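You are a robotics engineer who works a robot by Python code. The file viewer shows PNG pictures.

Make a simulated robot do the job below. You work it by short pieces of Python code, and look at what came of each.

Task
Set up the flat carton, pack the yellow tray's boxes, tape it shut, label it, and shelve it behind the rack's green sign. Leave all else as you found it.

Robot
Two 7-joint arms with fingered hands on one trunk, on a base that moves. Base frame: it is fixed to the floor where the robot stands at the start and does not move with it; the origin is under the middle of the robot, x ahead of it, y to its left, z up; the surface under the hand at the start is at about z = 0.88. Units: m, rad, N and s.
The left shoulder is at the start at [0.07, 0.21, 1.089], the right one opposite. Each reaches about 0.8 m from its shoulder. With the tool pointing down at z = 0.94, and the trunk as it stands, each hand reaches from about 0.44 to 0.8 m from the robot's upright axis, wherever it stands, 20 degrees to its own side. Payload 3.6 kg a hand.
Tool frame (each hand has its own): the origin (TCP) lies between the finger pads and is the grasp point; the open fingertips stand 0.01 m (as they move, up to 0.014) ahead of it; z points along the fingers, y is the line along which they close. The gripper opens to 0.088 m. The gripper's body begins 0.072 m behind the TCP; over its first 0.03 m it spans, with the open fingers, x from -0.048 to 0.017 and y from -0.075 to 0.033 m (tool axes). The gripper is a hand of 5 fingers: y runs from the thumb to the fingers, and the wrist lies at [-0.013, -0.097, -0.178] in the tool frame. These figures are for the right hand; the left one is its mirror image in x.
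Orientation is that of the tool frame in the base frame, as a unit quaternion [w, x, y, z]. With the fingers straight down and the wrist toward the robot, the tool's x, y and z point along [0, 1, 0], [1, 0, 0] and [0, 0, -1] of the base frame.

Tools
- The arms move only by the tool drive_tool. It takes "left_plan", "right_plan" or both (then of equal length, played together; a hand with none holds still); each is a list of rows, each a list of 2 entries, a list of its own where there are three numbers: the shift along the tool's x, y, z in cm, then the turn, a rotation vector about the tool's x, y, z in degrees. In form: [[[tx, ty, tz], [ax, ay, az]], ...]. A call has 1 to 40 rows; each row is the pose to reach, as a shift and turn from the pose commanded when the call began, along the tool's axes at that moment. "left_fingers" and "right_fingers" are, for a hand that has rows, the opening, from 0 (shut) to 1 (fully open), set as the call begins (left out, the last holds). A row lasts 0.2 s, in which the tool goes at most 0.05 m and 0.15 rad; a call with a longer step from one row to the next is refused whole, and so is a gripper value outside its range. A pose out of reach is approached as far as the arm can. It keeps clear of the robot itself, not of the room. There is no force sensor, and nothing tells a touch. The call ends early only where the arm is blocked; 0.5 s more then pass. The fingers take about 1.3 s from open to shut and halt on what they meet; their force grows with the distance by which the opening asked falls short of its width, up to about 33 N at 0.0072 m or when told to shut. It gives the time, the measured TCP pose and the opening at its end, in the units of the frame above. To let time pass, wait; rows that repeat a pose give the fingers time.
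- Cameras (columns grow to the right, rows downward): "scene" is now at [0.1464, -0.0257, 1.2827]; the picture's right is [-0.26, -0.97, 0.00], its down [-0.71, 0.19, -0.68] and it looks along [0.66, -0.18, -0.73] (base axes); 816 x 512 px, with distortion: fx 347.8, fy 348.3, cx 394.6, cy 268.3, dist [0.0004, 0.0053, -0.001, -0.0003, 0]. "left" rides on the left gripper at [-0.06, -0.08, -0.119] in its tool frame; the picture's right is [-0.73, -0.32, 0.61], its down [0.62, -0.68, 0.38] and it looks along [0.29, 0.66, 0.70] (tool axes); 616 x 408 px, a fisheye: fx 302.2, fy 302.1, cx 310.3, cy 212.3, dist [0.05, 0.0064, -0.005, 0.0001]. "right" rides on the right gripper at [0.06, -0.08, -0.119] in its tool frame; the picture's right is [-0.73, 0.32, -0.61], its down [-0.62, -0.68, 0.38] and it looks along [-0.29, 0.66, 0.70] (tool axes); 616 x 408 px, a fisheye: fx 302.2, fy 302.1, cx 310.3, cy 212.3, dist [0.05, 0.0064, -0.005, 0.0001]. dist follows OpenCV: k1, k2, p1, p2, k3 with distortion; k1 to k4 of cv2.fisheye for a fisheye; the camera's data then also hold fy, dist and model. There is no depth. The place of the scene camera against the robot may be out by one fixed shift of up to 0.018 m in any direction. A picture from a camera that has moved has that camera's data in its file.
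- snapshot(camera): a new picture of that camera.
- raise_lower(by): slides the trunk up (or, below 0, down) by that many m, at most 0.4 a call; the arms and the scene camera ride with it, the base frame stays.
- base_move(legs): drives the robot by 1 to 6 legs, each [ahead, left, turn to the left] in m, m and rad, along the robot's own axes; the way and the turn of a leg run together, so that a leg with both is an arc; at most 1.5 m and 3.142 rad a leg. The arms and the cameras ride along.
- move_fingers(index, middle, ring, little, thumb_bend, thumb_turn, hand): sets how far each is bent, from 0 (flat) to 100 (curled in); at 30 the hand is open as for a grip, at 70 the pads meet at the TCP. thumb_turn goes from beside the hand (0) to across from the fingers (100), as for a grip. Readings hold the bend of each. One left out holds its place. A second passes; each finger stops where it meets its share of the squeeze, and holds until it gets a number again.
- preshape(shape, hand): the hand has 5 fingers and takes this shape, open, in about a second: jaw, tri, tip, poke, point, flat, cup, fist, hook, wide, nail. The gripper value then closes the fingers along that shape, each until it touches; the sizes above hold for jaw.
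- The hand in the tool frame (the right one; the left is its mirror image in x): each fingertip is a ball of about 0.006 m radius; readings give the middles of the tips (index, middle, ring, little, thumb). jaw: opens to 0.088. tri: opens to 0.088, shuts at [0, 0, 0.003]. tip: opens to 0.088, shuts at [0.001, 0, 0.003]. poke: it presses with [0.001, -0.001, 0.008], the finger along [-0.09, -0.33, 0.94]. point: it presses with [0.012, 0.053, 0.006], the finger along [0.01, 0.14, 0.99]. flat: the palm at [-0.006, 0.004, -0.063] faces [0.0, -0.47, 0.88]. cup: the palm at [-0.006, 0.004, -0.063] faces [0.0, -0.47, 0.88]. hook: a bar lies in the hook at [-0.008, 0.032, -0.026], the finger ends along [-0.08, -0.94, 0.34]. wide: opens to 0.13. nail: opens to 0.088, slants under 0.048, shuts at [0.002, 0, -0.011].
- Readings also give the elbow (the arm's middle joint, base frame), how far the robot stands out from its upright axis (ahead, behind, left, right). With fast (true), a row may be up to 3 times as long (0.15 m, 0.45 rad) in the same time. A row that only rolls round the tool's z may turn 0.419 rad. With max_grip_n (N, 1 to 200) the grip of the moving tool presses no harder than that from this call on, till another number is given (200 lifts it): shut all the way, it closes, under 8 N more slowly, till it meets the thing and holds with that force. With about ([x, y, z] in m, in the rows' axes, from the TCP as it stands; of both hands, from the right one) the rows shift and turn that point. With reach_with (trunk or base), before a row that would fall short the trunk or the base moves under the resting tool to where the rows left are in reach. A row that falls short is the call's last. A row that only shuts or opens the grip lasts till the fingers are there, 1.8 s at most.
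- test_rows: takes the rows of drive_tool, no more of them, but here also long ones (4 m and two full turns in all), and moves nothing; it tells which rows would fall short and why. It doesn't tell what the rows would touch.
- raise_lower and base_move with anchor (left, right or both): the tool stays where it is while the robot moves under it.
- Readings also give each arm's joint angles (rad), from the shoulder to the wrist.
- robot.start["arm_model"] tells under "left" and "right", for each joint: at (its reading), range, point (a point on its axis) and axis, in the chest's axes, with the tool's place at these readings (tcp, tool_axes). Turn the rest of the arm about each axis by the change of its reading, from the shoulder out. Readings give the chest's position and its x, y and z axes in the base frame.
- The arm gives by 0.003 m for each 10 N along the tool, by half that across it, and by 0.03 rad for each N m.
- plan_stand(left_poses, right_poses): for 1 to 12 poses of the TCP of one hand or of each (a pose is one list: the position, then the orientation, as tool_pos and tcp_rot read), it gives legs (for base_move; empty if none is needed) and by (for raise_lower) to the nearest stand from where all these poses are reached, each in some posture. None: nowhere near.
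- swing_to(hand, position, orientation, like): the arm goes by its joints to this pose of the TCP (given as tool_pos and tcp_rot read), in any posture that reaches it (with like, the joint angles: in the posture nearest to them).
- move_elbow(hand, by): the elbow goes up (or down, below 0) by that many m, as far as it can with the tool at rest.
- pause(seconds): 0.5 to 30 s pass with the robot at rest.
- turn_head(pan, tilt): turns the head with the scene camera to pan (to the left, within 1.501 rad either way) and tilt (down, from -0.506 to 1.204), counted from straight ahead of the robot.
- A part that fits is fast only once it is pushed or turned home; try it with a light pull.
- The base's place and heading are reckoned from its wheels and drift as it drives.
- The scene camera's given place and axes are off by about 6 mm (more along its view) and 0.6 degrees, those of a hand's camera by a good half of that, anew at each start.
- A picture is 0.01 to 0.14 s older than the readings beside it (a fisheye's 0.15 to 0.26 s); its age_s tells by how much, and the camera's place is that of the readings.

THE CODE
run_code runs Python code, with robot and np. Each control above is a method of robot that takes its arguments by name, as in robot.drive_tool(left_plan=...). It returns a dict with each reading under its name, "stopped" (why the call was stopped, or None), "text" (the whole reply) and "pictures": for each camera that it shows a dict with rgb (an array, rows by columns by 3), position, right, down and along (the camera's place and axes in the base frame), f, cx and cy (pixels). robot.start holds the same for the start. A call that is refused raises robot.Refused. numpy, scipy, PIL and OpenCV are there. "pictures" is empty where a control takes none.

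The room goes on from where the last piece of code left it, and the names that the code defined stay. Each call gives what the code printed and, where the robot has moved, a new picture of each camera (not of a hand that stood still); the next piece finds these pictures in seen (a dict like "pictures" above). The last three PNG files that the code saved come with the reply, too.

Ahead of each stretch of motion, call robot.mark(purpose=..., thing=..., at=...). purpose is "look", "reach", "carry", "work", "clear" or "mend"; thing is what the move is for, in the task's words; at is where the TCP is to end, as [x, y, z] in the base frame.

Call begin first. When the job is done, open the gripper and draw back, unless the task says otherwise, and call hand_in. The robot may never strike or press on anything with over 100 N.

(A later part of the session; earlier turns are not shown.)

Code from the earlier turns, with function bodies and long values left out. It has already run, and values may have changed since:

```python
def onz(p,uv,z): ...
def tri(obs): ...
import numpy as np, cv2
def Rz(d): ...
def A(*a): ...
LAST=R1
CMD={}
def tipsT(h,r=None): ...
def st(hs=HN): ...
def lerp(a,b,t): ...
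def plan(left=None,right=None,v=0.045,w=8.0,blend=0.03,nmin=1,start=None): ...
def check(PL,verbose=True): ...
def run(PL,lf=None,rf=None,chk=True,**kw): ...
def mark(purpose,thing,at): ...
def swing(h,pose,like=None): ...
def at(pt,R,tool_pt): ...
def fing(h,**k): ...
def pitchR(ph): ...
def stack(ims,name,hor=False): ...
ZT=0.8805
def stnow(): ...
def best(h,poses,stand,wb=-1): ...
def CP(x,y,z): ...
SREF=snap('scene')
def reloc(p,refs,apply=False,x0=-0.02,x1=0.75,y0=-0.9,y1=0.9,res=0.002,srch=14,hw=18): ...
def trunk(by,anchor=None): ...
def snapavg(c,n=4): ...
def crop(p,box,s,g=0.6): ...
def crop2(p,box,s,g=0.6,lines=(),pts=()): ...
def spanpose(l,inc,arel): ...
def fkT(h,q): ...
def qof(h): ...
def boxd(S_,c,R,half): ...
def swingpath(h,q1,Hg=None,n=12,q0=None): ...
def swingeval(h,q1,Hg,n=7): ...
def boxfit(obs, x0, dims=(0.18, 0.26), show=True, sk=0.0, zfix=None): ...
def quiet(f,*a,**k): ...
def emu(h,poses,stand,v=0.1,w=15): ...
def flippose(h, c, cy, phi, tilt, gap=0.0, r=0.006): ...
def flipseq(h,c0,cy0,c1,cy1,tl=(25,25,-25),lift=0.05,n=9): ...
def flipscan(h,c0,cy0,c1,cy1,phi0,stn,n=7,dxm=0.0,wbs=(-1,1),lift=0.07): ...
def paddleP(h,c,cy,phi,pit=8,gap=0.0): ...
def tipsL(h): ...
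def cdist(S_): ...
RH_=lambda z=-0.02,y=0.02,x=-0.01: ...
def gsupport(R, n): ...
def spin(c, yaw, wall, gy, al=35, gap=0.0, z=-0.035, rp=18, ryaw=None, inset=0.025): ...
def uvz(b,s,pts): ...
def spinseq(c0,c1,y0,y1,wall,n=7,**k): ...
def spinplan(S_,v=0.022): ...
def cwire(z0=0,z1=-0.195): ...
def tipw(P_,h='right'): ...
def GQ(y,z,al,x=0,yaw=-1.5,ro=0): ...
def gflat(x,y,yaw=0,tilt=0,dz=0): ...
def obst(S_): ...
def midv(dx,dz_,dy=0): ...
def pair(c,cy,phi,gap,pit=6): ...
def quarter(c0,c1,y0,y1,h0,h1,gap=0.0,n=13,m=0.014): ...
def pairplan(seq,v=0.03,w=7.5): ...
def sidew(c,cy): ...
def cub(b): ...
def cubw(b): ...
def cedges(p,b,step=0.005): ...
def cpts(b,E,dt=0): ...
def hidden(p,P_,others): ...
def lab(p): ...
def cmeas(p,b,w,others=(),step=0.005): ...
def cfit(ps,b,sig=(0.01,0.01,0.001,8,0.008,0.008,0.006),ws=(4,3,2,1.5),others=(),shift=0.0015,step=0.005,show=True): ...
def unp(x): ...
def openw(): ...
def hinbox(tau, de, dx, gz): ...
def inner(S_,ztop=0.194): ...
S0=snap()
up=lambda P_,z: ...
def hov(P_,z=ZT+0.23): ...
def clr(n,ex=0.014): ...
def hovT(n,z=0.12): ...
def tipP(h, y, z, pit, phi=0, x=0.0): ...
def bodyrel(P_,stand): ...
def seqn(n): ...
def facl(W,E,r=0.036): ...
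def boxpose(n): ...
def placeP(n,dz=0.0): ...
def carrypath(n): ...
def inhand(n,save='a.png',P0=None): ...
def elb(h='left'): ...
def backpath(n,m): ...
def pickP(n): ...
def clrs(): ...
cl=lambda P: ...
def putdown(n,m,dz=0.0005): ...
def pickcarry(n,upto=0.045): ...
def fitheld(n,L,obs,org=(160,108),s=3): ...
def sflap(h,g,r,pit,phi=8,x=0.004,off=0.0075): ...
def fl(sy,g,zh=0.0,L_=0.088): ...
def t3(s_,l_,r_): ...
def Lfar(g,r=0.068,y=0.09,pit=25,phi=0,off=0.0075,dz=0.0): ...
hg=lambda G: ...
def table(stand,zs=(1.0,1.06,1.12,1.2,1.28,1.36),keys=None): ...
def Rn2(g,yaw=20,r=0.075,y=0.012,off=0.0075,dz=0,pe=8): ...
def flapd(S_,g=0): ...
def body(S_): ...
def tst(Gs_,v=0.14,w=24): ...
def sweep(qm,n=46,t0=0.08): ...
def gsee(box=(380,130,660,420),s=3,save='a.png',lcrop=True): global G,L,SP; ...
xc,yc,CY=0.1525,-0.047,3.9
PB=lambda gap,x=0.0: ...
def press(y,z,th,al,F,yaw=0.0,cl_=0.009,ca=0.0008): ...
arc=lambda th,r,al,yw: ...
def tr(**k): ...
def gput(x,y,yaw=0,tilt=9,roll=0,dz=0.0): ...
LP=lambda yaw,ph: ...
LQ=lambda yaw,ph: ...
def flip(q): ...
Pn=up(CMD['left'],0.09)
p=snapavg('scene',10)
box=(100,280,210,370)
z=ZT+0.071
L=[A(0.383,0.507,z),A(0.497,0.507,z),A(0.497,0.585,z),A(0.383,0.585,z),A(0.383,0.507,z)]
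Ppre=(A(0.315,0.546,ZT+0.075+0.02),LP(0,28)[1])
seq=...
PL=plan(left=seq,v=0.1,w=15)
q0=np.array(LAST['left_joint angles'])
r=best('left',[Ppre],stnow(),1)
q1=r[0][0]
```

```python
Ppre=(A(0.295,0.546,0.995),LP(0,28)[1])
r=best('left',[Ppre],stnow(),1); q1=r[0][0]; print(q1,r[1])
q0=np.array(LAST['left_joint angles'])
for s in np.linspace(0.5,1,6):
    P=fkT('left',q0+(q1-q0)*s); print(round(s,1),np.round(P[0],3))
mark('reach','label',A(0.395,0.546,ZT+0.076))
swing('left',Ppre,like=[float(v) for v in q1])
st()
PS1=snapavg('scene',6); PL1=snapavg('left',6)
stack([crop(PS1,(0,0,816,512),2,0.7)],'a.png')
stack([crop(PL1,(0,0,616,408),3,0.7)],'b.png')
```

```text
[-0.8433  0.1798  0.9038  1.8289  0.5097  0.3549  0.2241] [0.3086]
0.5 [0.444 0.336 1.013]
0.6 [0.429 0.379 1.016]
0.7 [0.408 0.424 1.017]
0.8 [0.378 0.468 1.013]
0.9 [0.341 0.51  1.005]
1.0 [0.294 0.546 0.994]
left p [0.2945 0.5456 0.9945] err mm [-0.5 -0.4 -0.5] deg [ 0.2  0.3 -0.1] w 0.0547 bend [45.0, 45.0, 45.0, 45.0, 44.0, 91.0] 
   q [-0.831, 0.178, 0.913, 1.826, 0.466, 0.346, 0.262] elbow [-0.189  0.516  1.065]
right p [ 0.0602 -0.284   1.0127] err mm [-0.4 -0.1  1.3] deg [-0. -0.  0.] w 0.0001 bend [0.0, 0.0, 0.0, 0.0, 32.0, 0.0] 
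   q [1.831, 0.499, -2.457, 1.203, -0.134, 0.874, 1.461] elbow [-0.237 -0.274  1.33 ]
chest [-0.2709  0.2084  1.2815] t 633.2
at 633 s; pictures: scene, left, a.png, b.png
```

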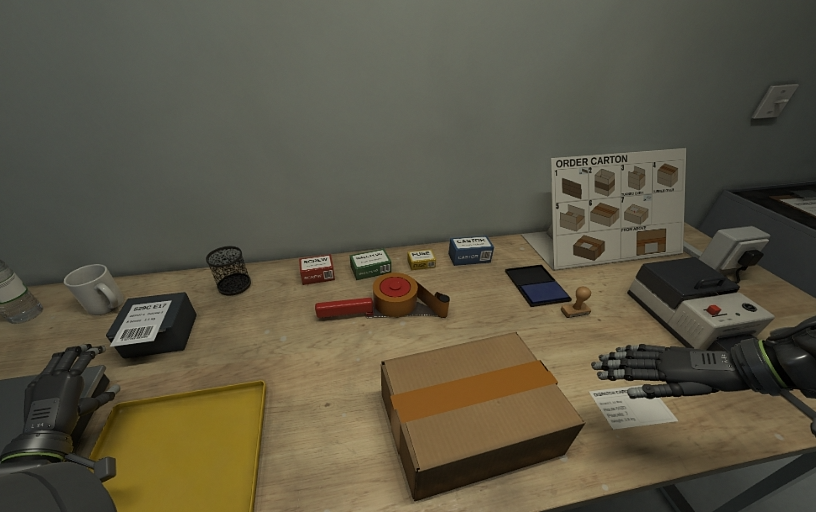

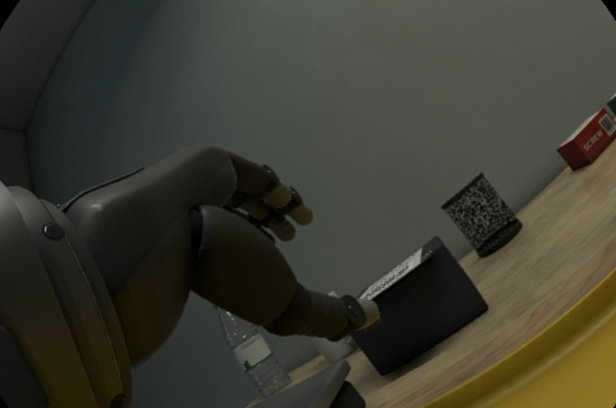

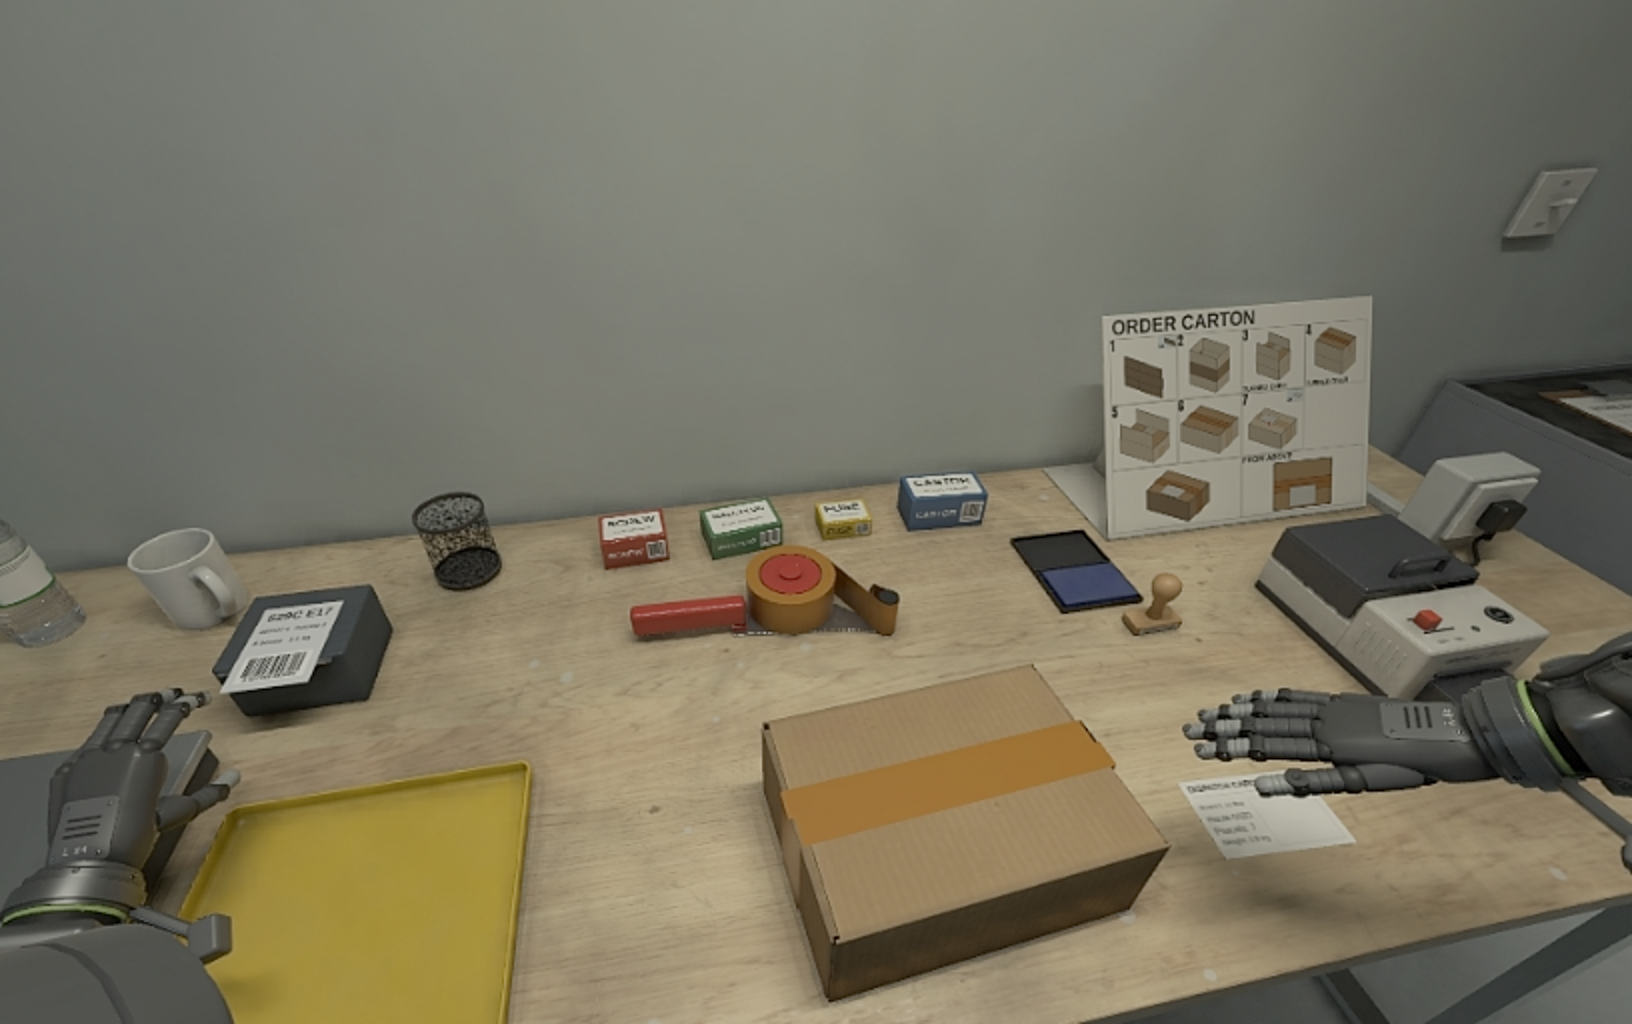

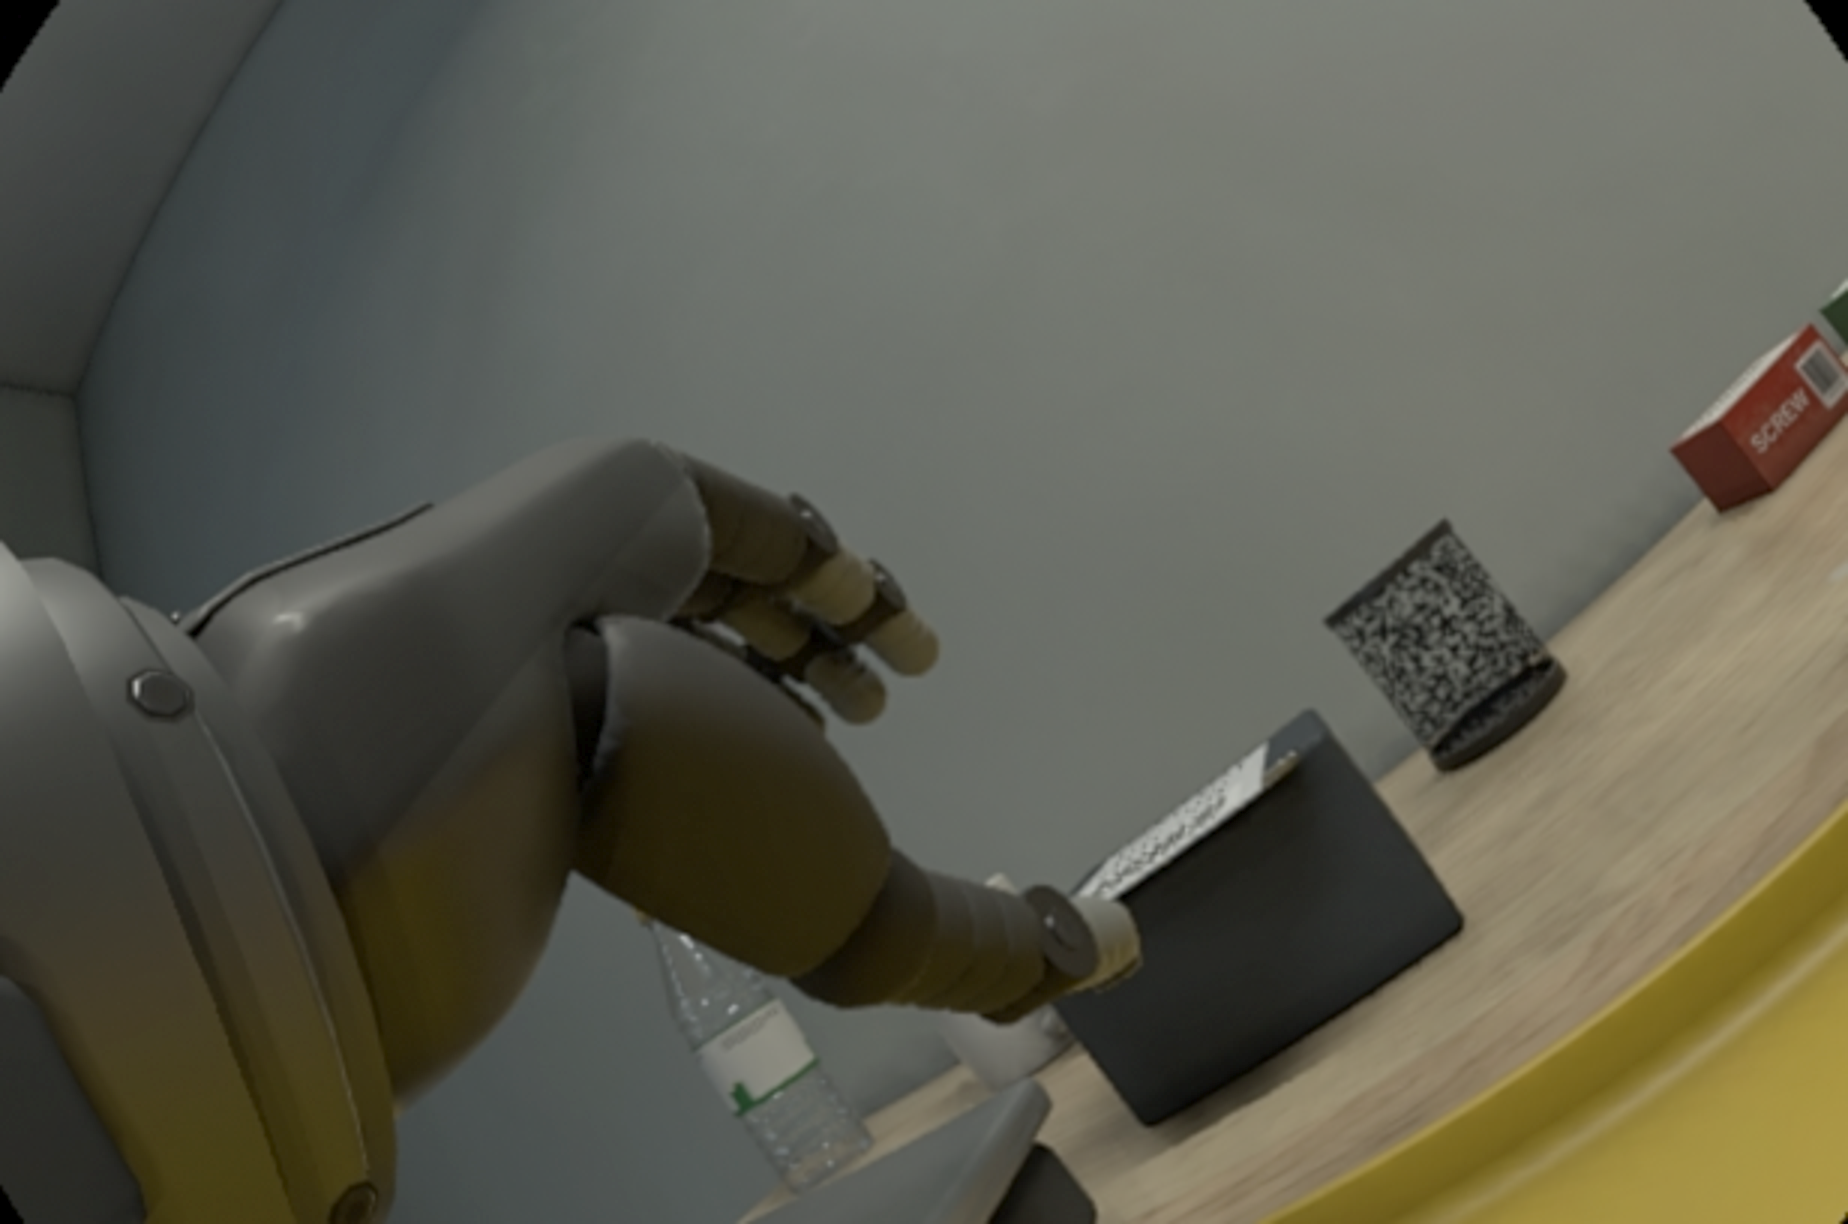

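```python
stack([crop(PL1,(340,225,460,335),12,0.7)],'b.png')
stack([crop(PS1,(100,285,200,365),14,0.7)],'a.png')
print(PL1['position'] if 'position' in PL1 else PL1.keys())
```

```text
[0.152  0.4856 0.9779]
at 633 s; pictures: b.png, a.png
```

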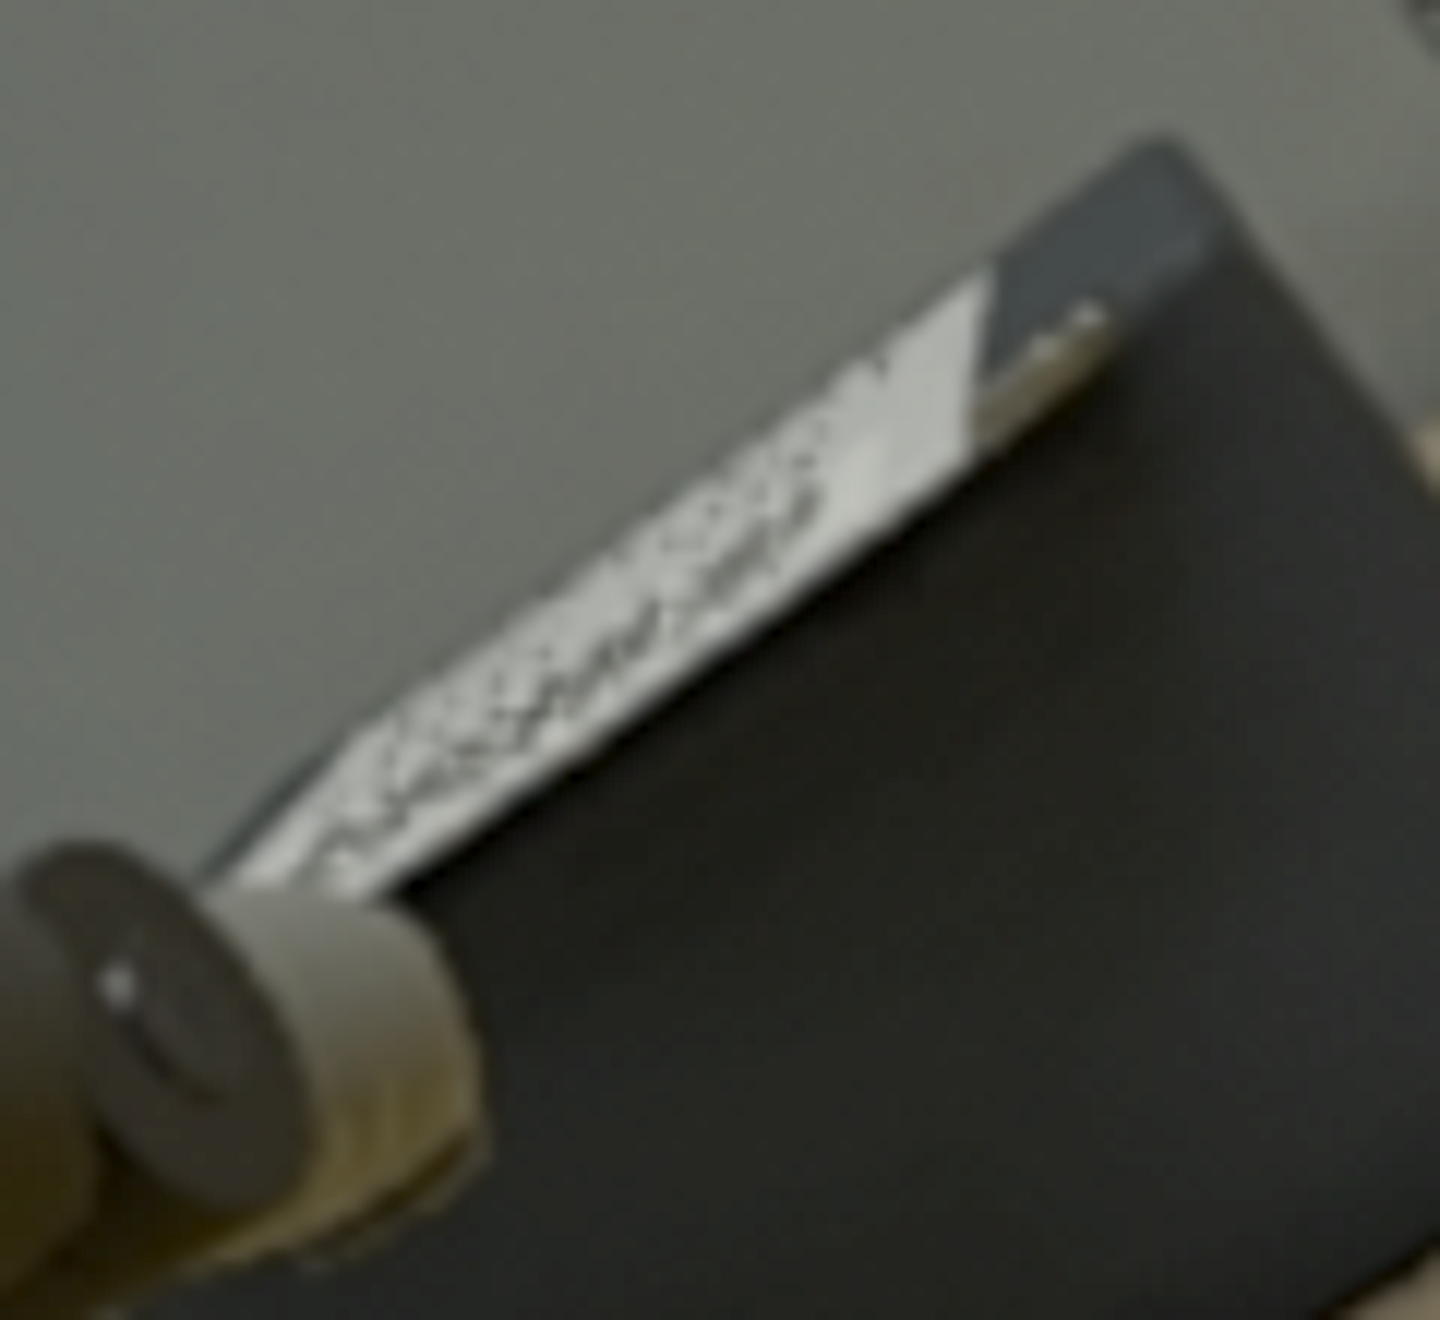

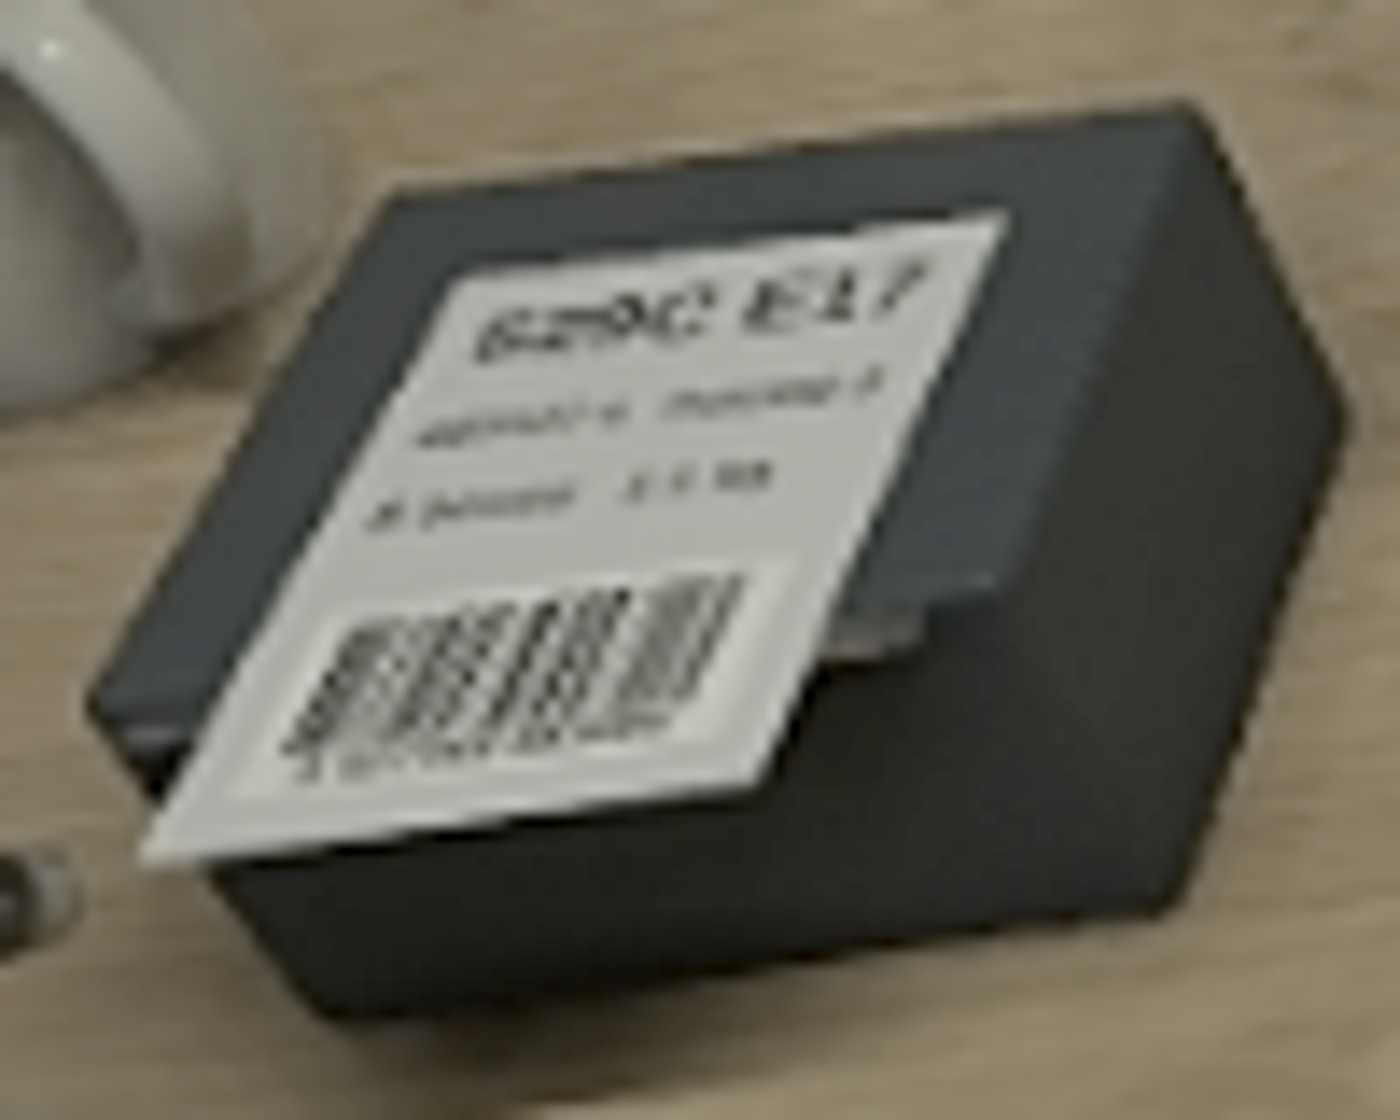

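```python
print(reloc(PS1,[SREF,S0],apply=False))
us=uvz((100,285),14,[(762,786),(1012,210),(138,862),(455,277),(1190,98),(1170,915),(325,1020)])
ul=uvz((340,225),12,[(975,452),(996,258),(1165,125)])
print('near right',tri([(PS1,us[0]),(PL1,ul[0])]))
print('far right',tri([(PS1,us[1]),(PL1,ul[1])]))
print('block far right top',tri([(PS1,us[4]),(PL1,ul[2])]))
u2=uvz((0,0),3,[(1467,922),(1148,1127)])
print('block near right bottom',tri([(PS1,us[5]),(PL1,u2[0])]))
print('block near left bottom',tri([(PS1,us[6]),(PL1,u2[1])]))
for z in (0.071,0.075,0.079):
    print(z,[np.round(onz(PS1,u,ZT+z),4) for u in us[:4]])
# scale corner
u3=uvz((0,0),2,[(208,733)]); u4=uvz((0,0),3,[(1035,1078)])
print('scale corner',tri([(PS1,u3[0]),(PL1,u4[0])]))
print(tipsL('left') if callable(tipsL) else tipsL)
```

```text
reloc n 483 inl 236 d mm [0.1 0.2] deg 0.01 rms 1.29 span [ 0.04 -0.59] [0.69 0.84]
[0.0001 0.0002 0.0063]
near right (array([0.3865, 0.5102, 0.9545]), [0.0005, 0.0005])
far right (array([0.502 , 0.5097, 0.9565]), [0.0007, 0.0007])
block far right top (array([0.5259, 0.4901, 0.9553]), [0.0012, 0.0012])
block near right bottom (array([0.4173, 0.4897, 0.8844]), [0.0011, 0.0011])
block near left bottom (array([0.4241, 0.6086, 0.8809]), [0.0012, 0.0012])
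0.071 [array([[0.3898, 0.5129, 0.9515]]), array([[0.5086, 0.5141, 0.9515]]), array([[0.3914, 0.5905, 0.9515]]), array([[0.5083, 0.593 , 0.9515]])]
0.075 [array([[0.3857, 0.5102, 0.9555]]), array([[0.5036, 0.5113, 0.9555]]), array([[0.3874, 0.5871, 0.9555]]), array([[0.5034, 0.5896, 0.9555]])]
0.079 [array([[0.3817, 0.5074, 0.9595]]), array([[0.4987, 0.5085, 0.9595]]), array([[0.3833, 0.5838, 0.9595]]), array([[0.4984, 0.5862, 0.9595]])]
scale corner (array([0.3645, 0.5989, 0.9285]), [0.0008, 0.0008])
[[-0.0056  0.0345  0.0035]
 [ 0.0083  0.0326  0.0033]
 [ 0.0221  0.034   0.0005]
 [ 0.0362  0.0343 -0.0102]
 [-0.0137 -0.0361  0.0035]]
at 633 s; pictures: none, as the robot has not moved
```

```python
print(LAST['left_shape'])
PIN=A(0.001,-0.009,0.002)
def LP2(yaw,ph,pt=A(0.399,0.547,0.9548)): return at(pt,Rz(yaw)@pitchR(ph),PIN)
def LQ2(yaw,ph,z=0.025,y=0.0445,x=-0.046): return at(CP(x,y,z),Rz(CY-90+yaw)@pitchR(ph),PIN)
for yaw in (0,10,20):
    a=best('left',[LP2(yaw,28)],stnow(),1); b=best('left',[LQ2(yaw,38)],stnow(),1)
    print(yaw,a[1],a[3],a[2],'|',b[1],b[0],b[3],b[2])
stack([crop2(PS1,(360,320,600,510),7,0.7,lines=cwire(0,-0.102))],'a.png')
```

```text
fingers
0 [0.6837] [[0.1989 0.5586 0.9616]] [[-0.0791  0.4924  1.0241]] | [0.319] [[-0.2902  0.1833 -0.0314  2.1943 -1.815   0.7206  2.0929]] [[0.1018 0.1904 1.0489]] [[-0.0891  0.4025  0.984 ]]
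10 [0.6937] [[0.2    0.5237 0.9616]] [[-0.0835  0.4706  1.0111]] | [0.2543] [[-0.3472  0.2702 -0.1638  2.259  -2.1416  0.4297  2.3858]] [[0.0678 0.1872 1.0489]] [[-0.0862  0.4295  0.9925]]
20 [0.7073] [[0.207  0.4895 0.9616]] [[-0.0808  0.4708  1.0111]] | [0.2148] [[-0.2458  0.5748 -0.4956  2.2984  2.5398  0.3687 -2.2031]] [[0.0349 0.178  1.0489]] [[-0.0091  0.4657  1.0182]]
at 633 s; pictures: a.png
```

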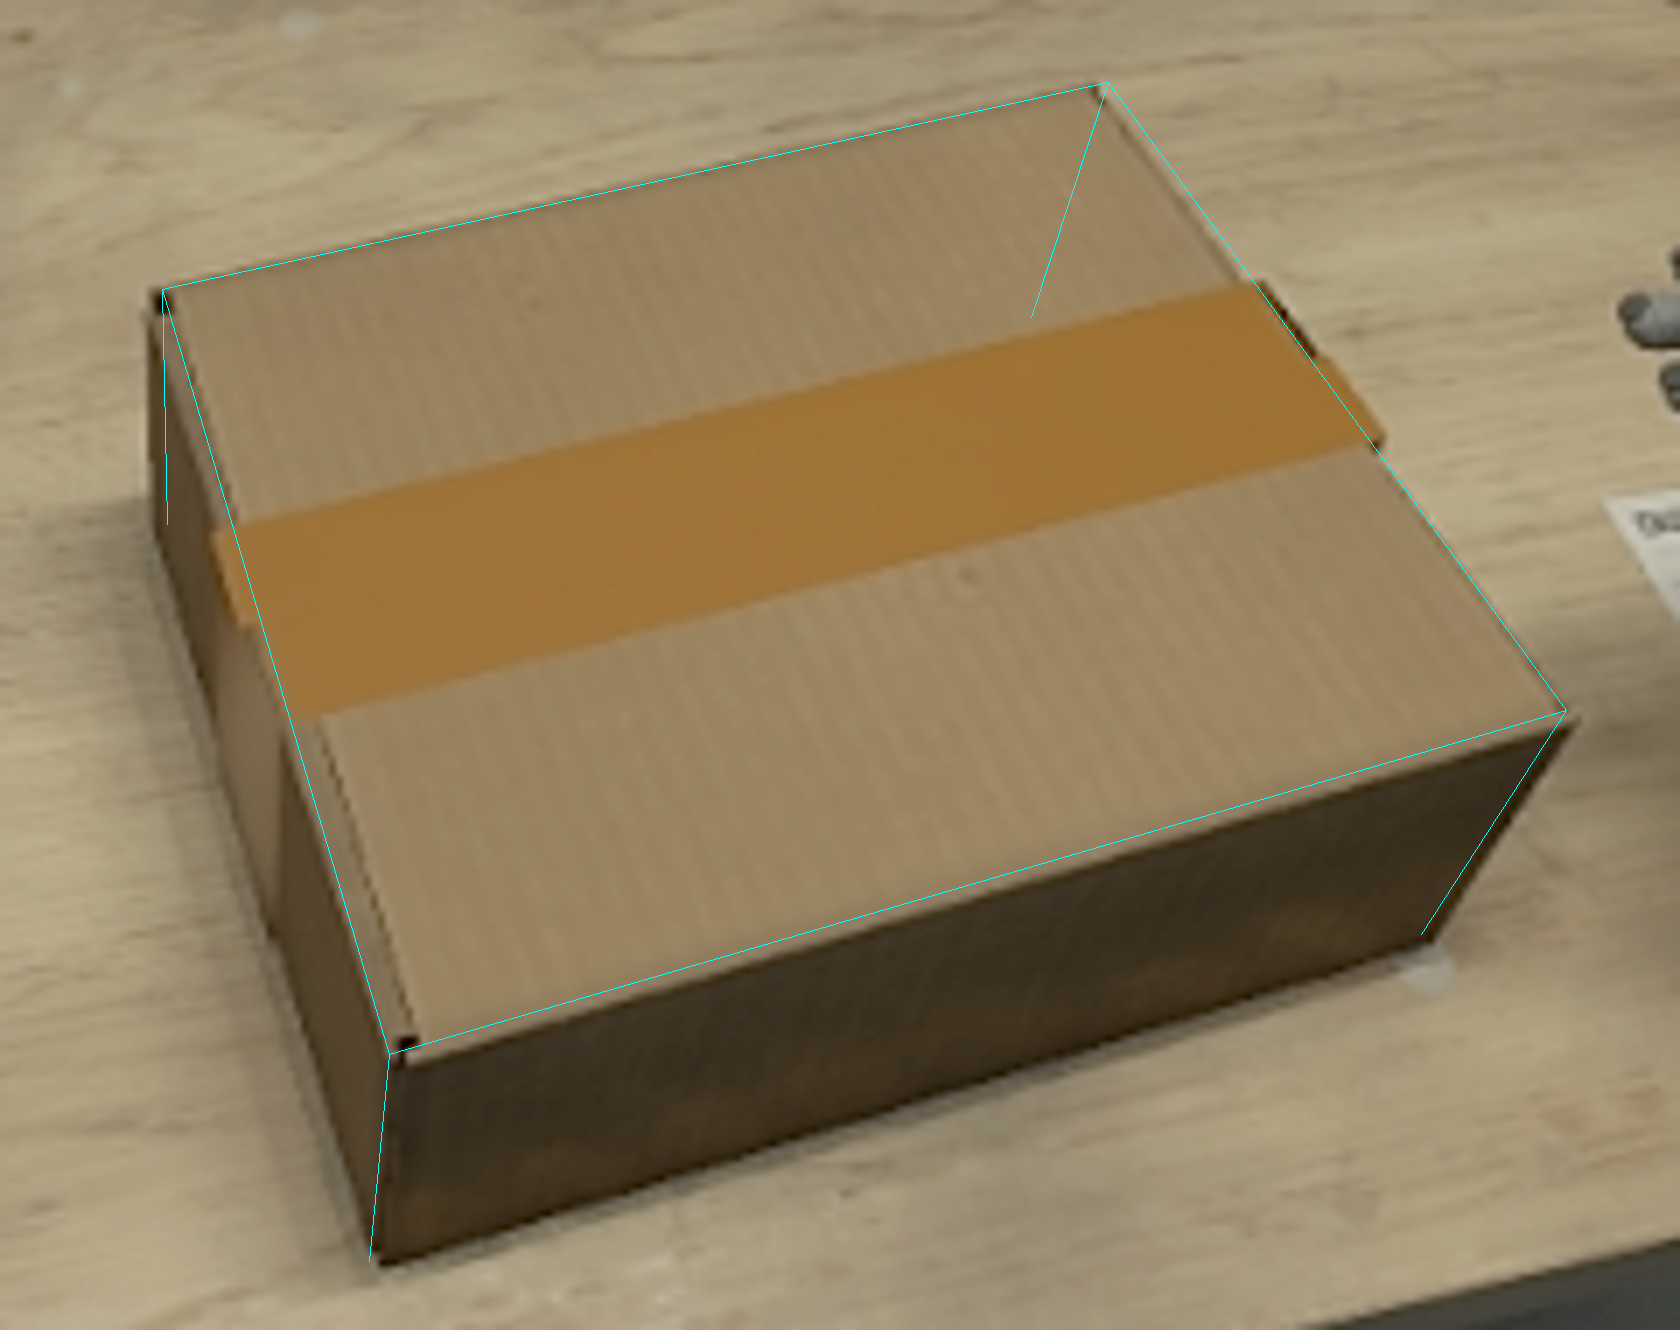

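```python
Pg=LP2(0,28); print(Pg[0])
mark('reach','label',Pg[0])
PL=plan(left=[(Pg[0]+A(-0.04,0,0.003),Pg[1]),Pg],v=0.028)
run(PL,max_grip_n=10)
st()
PL2=snapavg('left',6); PS2=snapavg('scene',4)
z=0.9548
LBW=[A(0.3865,0.510,z),A(0.502,0.510,z),A(0.502,0.588,z),A(0.3865,0.588,z),A(0.3865,0.510,z)]
stack([crop2(PL2,(230,130,470,370),6,0.7,lines=[LBW],pts=list(tipsT('left')))],'b.png')
stack([crop2(PS2,(40,270,220,420),8,0.7,lines=[LBW],pts=list(tipsT('left')))],'a.png')
```

```text
[0.4015 0.546  0.9637]
left p [0.4016 0.5459 0.9644] err mm [ 0.1 -0.1  0.7] deg [ 0.2  0.3 -0.1] w 0.0547 bend [45.0, 45.0, 45.0, 45.0, 44.0, 91.0] 
   q [-0.564, 0.433, 0.817, 1.449, 0.442, 0.368, 0.255] elbow [-0.081  0.517  1.047]
right p [ 0.0603 -0.2837  1.0128] err mm [-0.4  0.2  1.4] deg [-0. -0.  0.] w 0.0001 bend [0.0, 0.0, 0.0, 0.0, 32.0, 0.0] 
   q [1.833, 0.501, -2.457, 1.206, -0.136, 0.873, 1.463] elbow [-0.237 -0.274  1.33 ]
chest [-0.2708  0.2065  1.2816] t 634.8
at 635 s; pictures: scene, left, b.png, a.png
```

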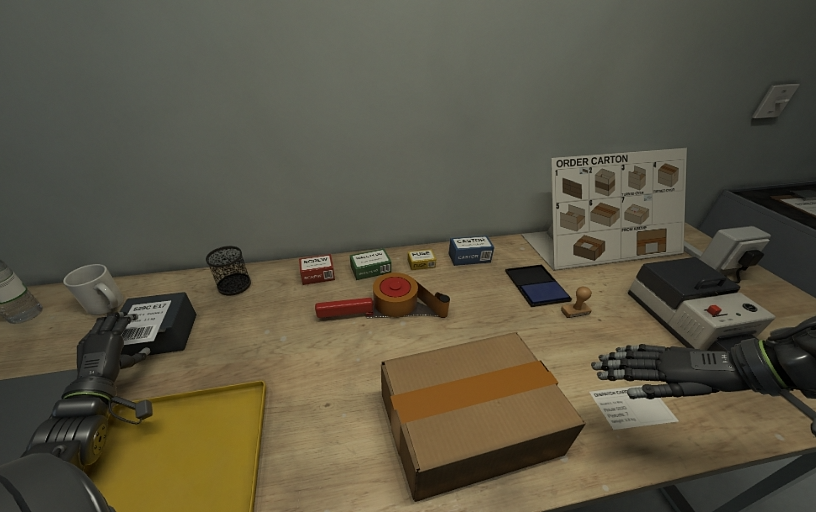

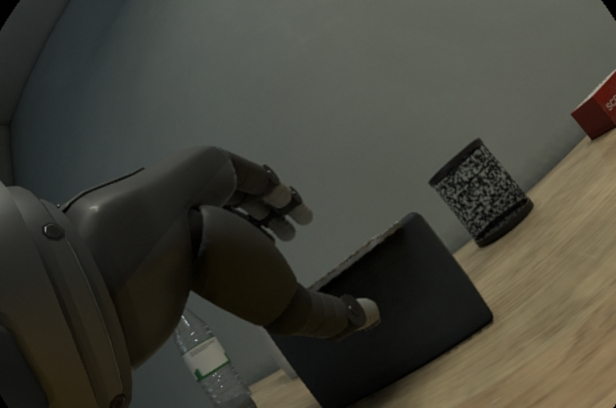

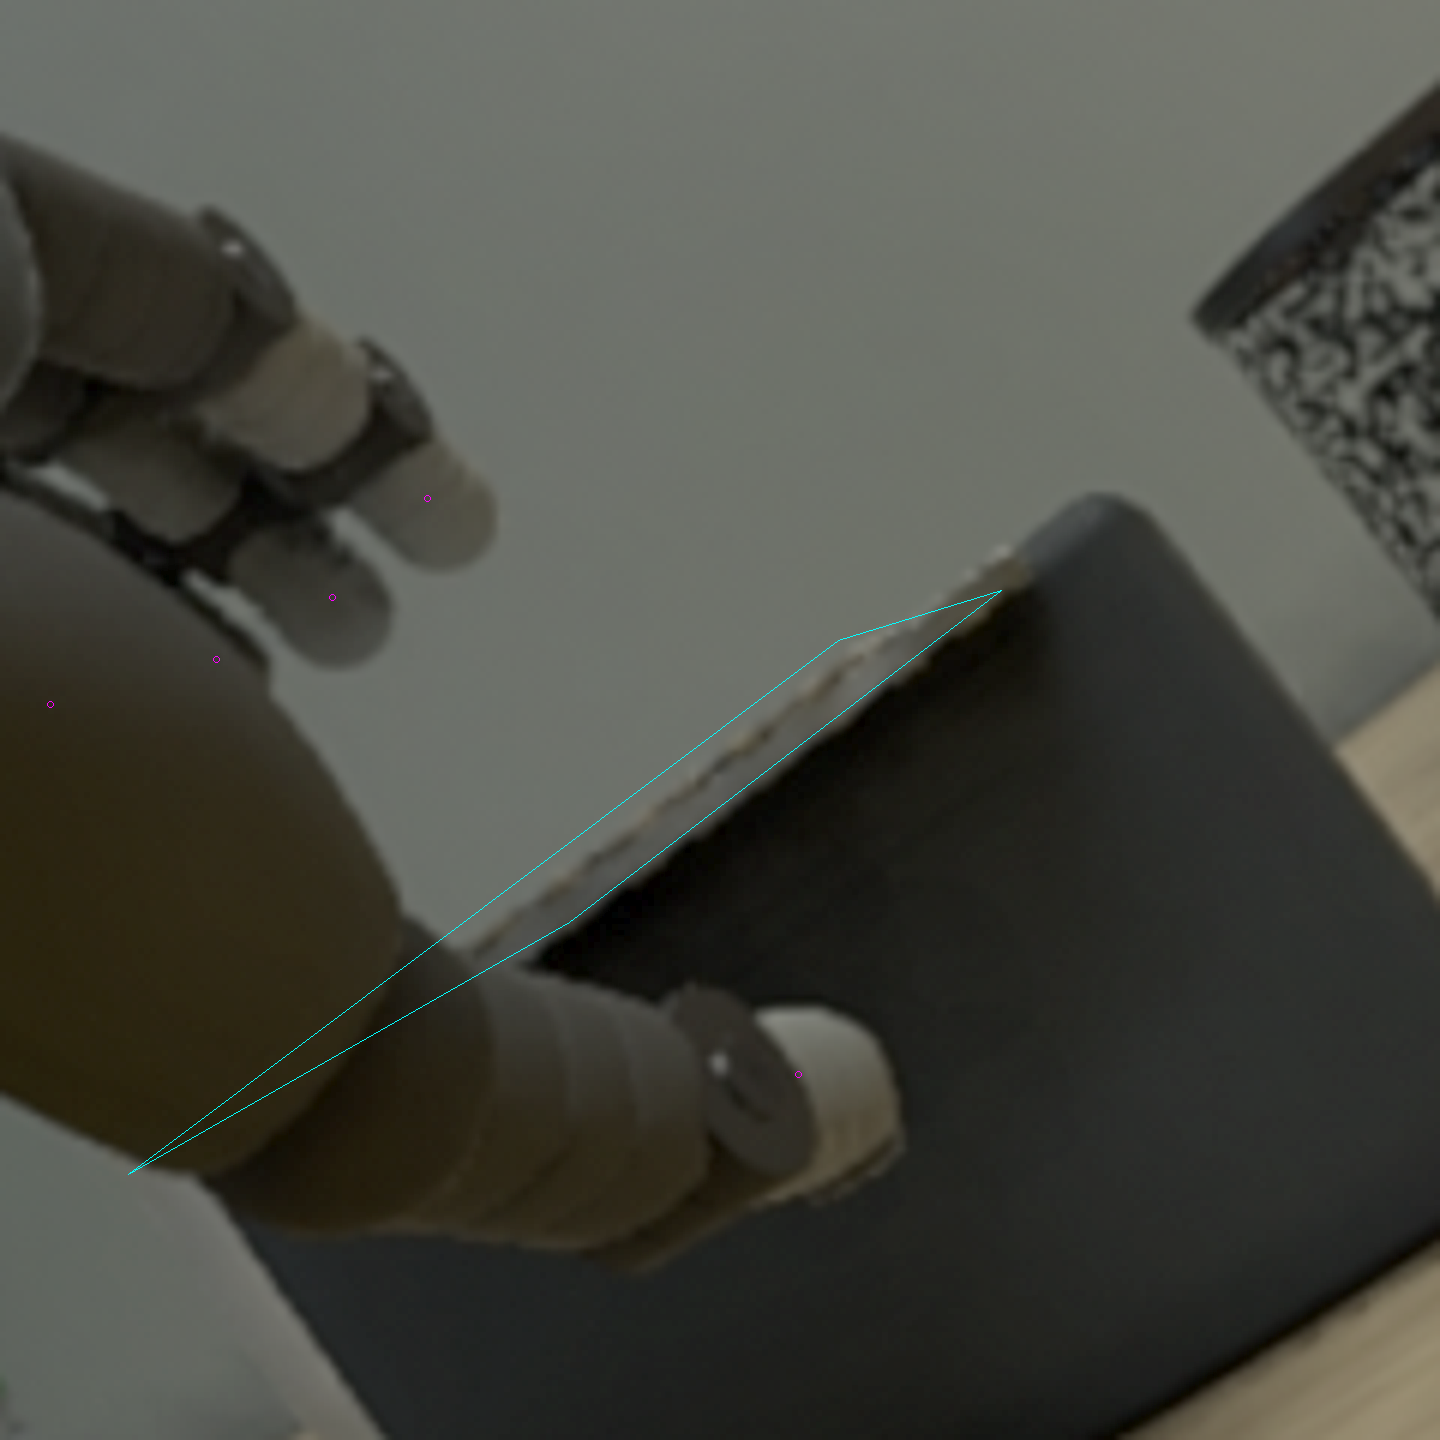

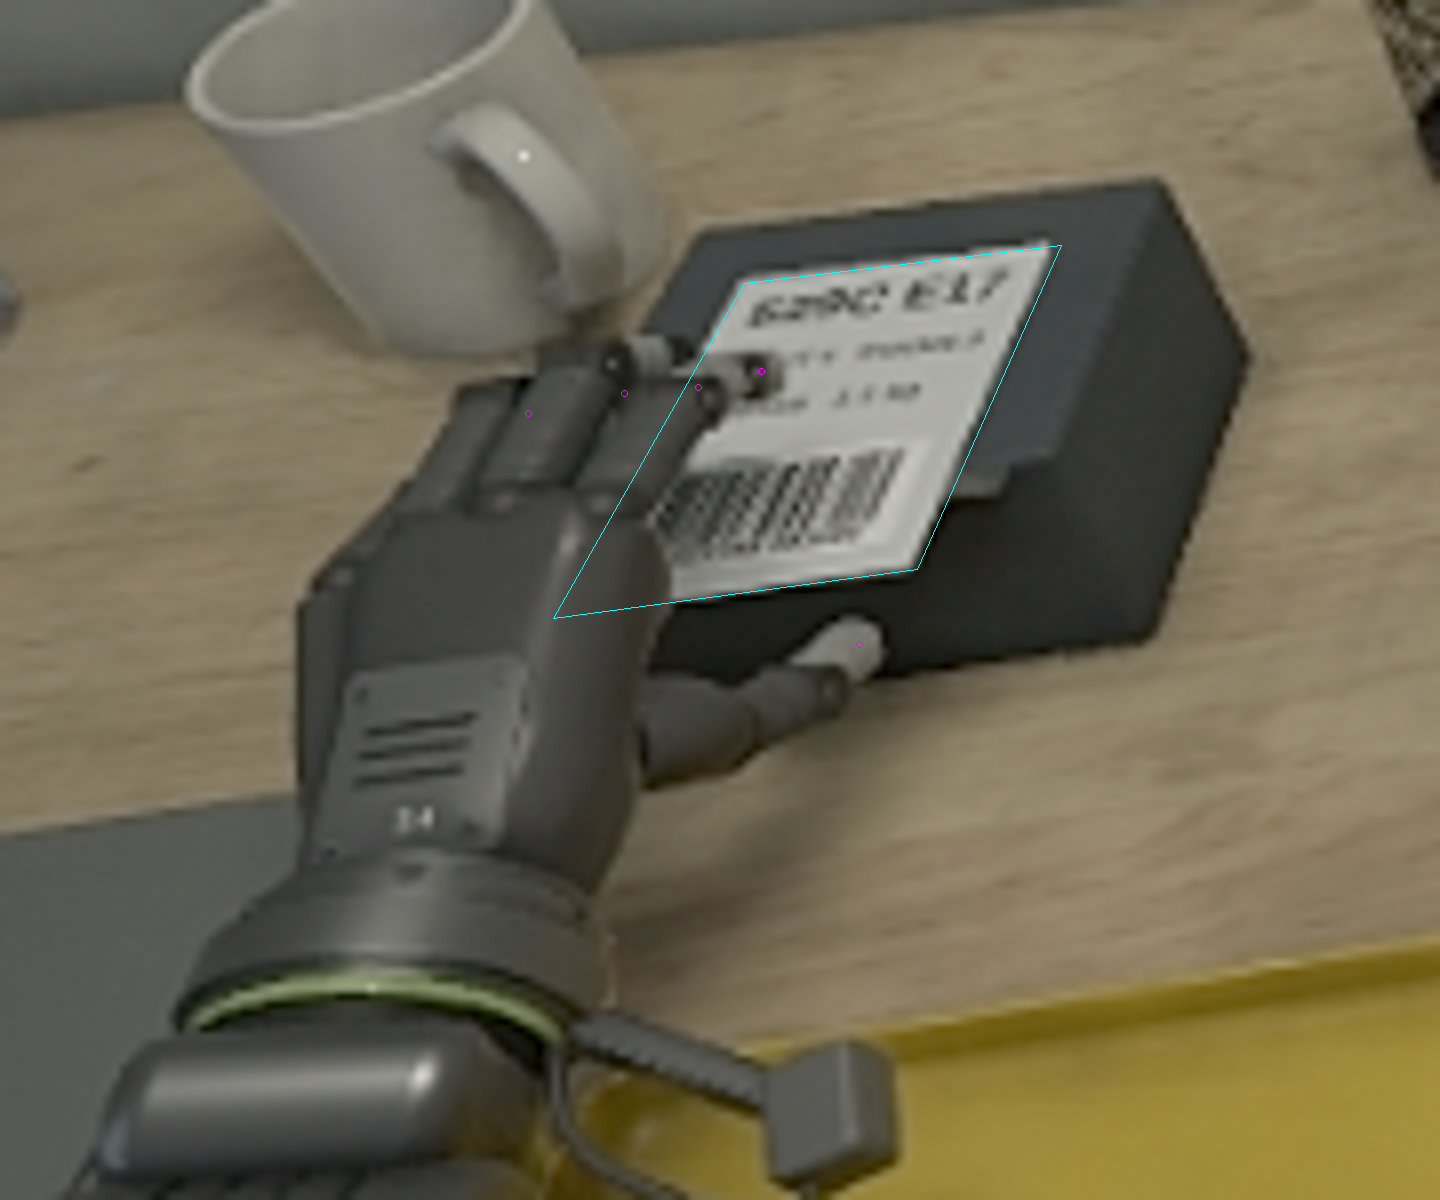

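```python
mark('reach','label',Pg[0])
fing('left',index=80,middle=80,thumb_bend=63,thumb_turn=99)
st(); print(tipsL('left')); print(tipsT('left'))
PL3=snapavg('left',6); PS3=snapavg('scene',4)
stack([crop2(PL3,(230,130,470,370),6,0.7,lines=[LBW],pts=list(tipsT('left')))],'b.png')
stack([crop2(PS3,(40,270,220,420),8,0.7,lines=[LBW],pts=list(tipsT('left')))],'a.png')
```

```text
left p [0.4017 0.5458 0.9644] err mm [ 0.3 -0.2  0.7] deg [ 0.2  0.3 -0.1] w 0.0094 bend [70.0, 71.0, 45.0, 45.0, 58.0, 100.0] 
   q [-0.562, 0.433, 0.817, 1.45, 0.442, 0.367, 0.253] elbow [-0.082  0.514  1.042]
right p [ 0.0604 -0.2838  1.0127] err mm [-0.2  0.1  1.3] deg [-0. -0.  0.] w 0.0001 bend [0.0, 0.0, 0.0, 0.0, 32.0, 0.0] 
   q [1.833, 0.501, -2.457, 1.206, -0.134, 0.873, 1.461] elbow [-0.237 -0.274  1.33 ]
chest [-0.2708  0.2065  1.2816] t 636.2
[[-0.0062  0.0099  0.0003]
 [ 0.0087  0.0101 -0.0014]
 [ 0.0221  0.034   0.0005]
 [ 0.0362  0.0343 -0.0102]
 [-0.0005 -0.0141  0.0019]]
[[0.4067 0.5396 0.973 ]
 [0.4053 0.5545 0.974 ]
 [0.4183 0.5678 0.9942]
 [0.4091 0.5819 0.9996]
 [0.3967 0.5454 0.9511]]
at 636 s; pictures: scene, left, b.png, a.png
```

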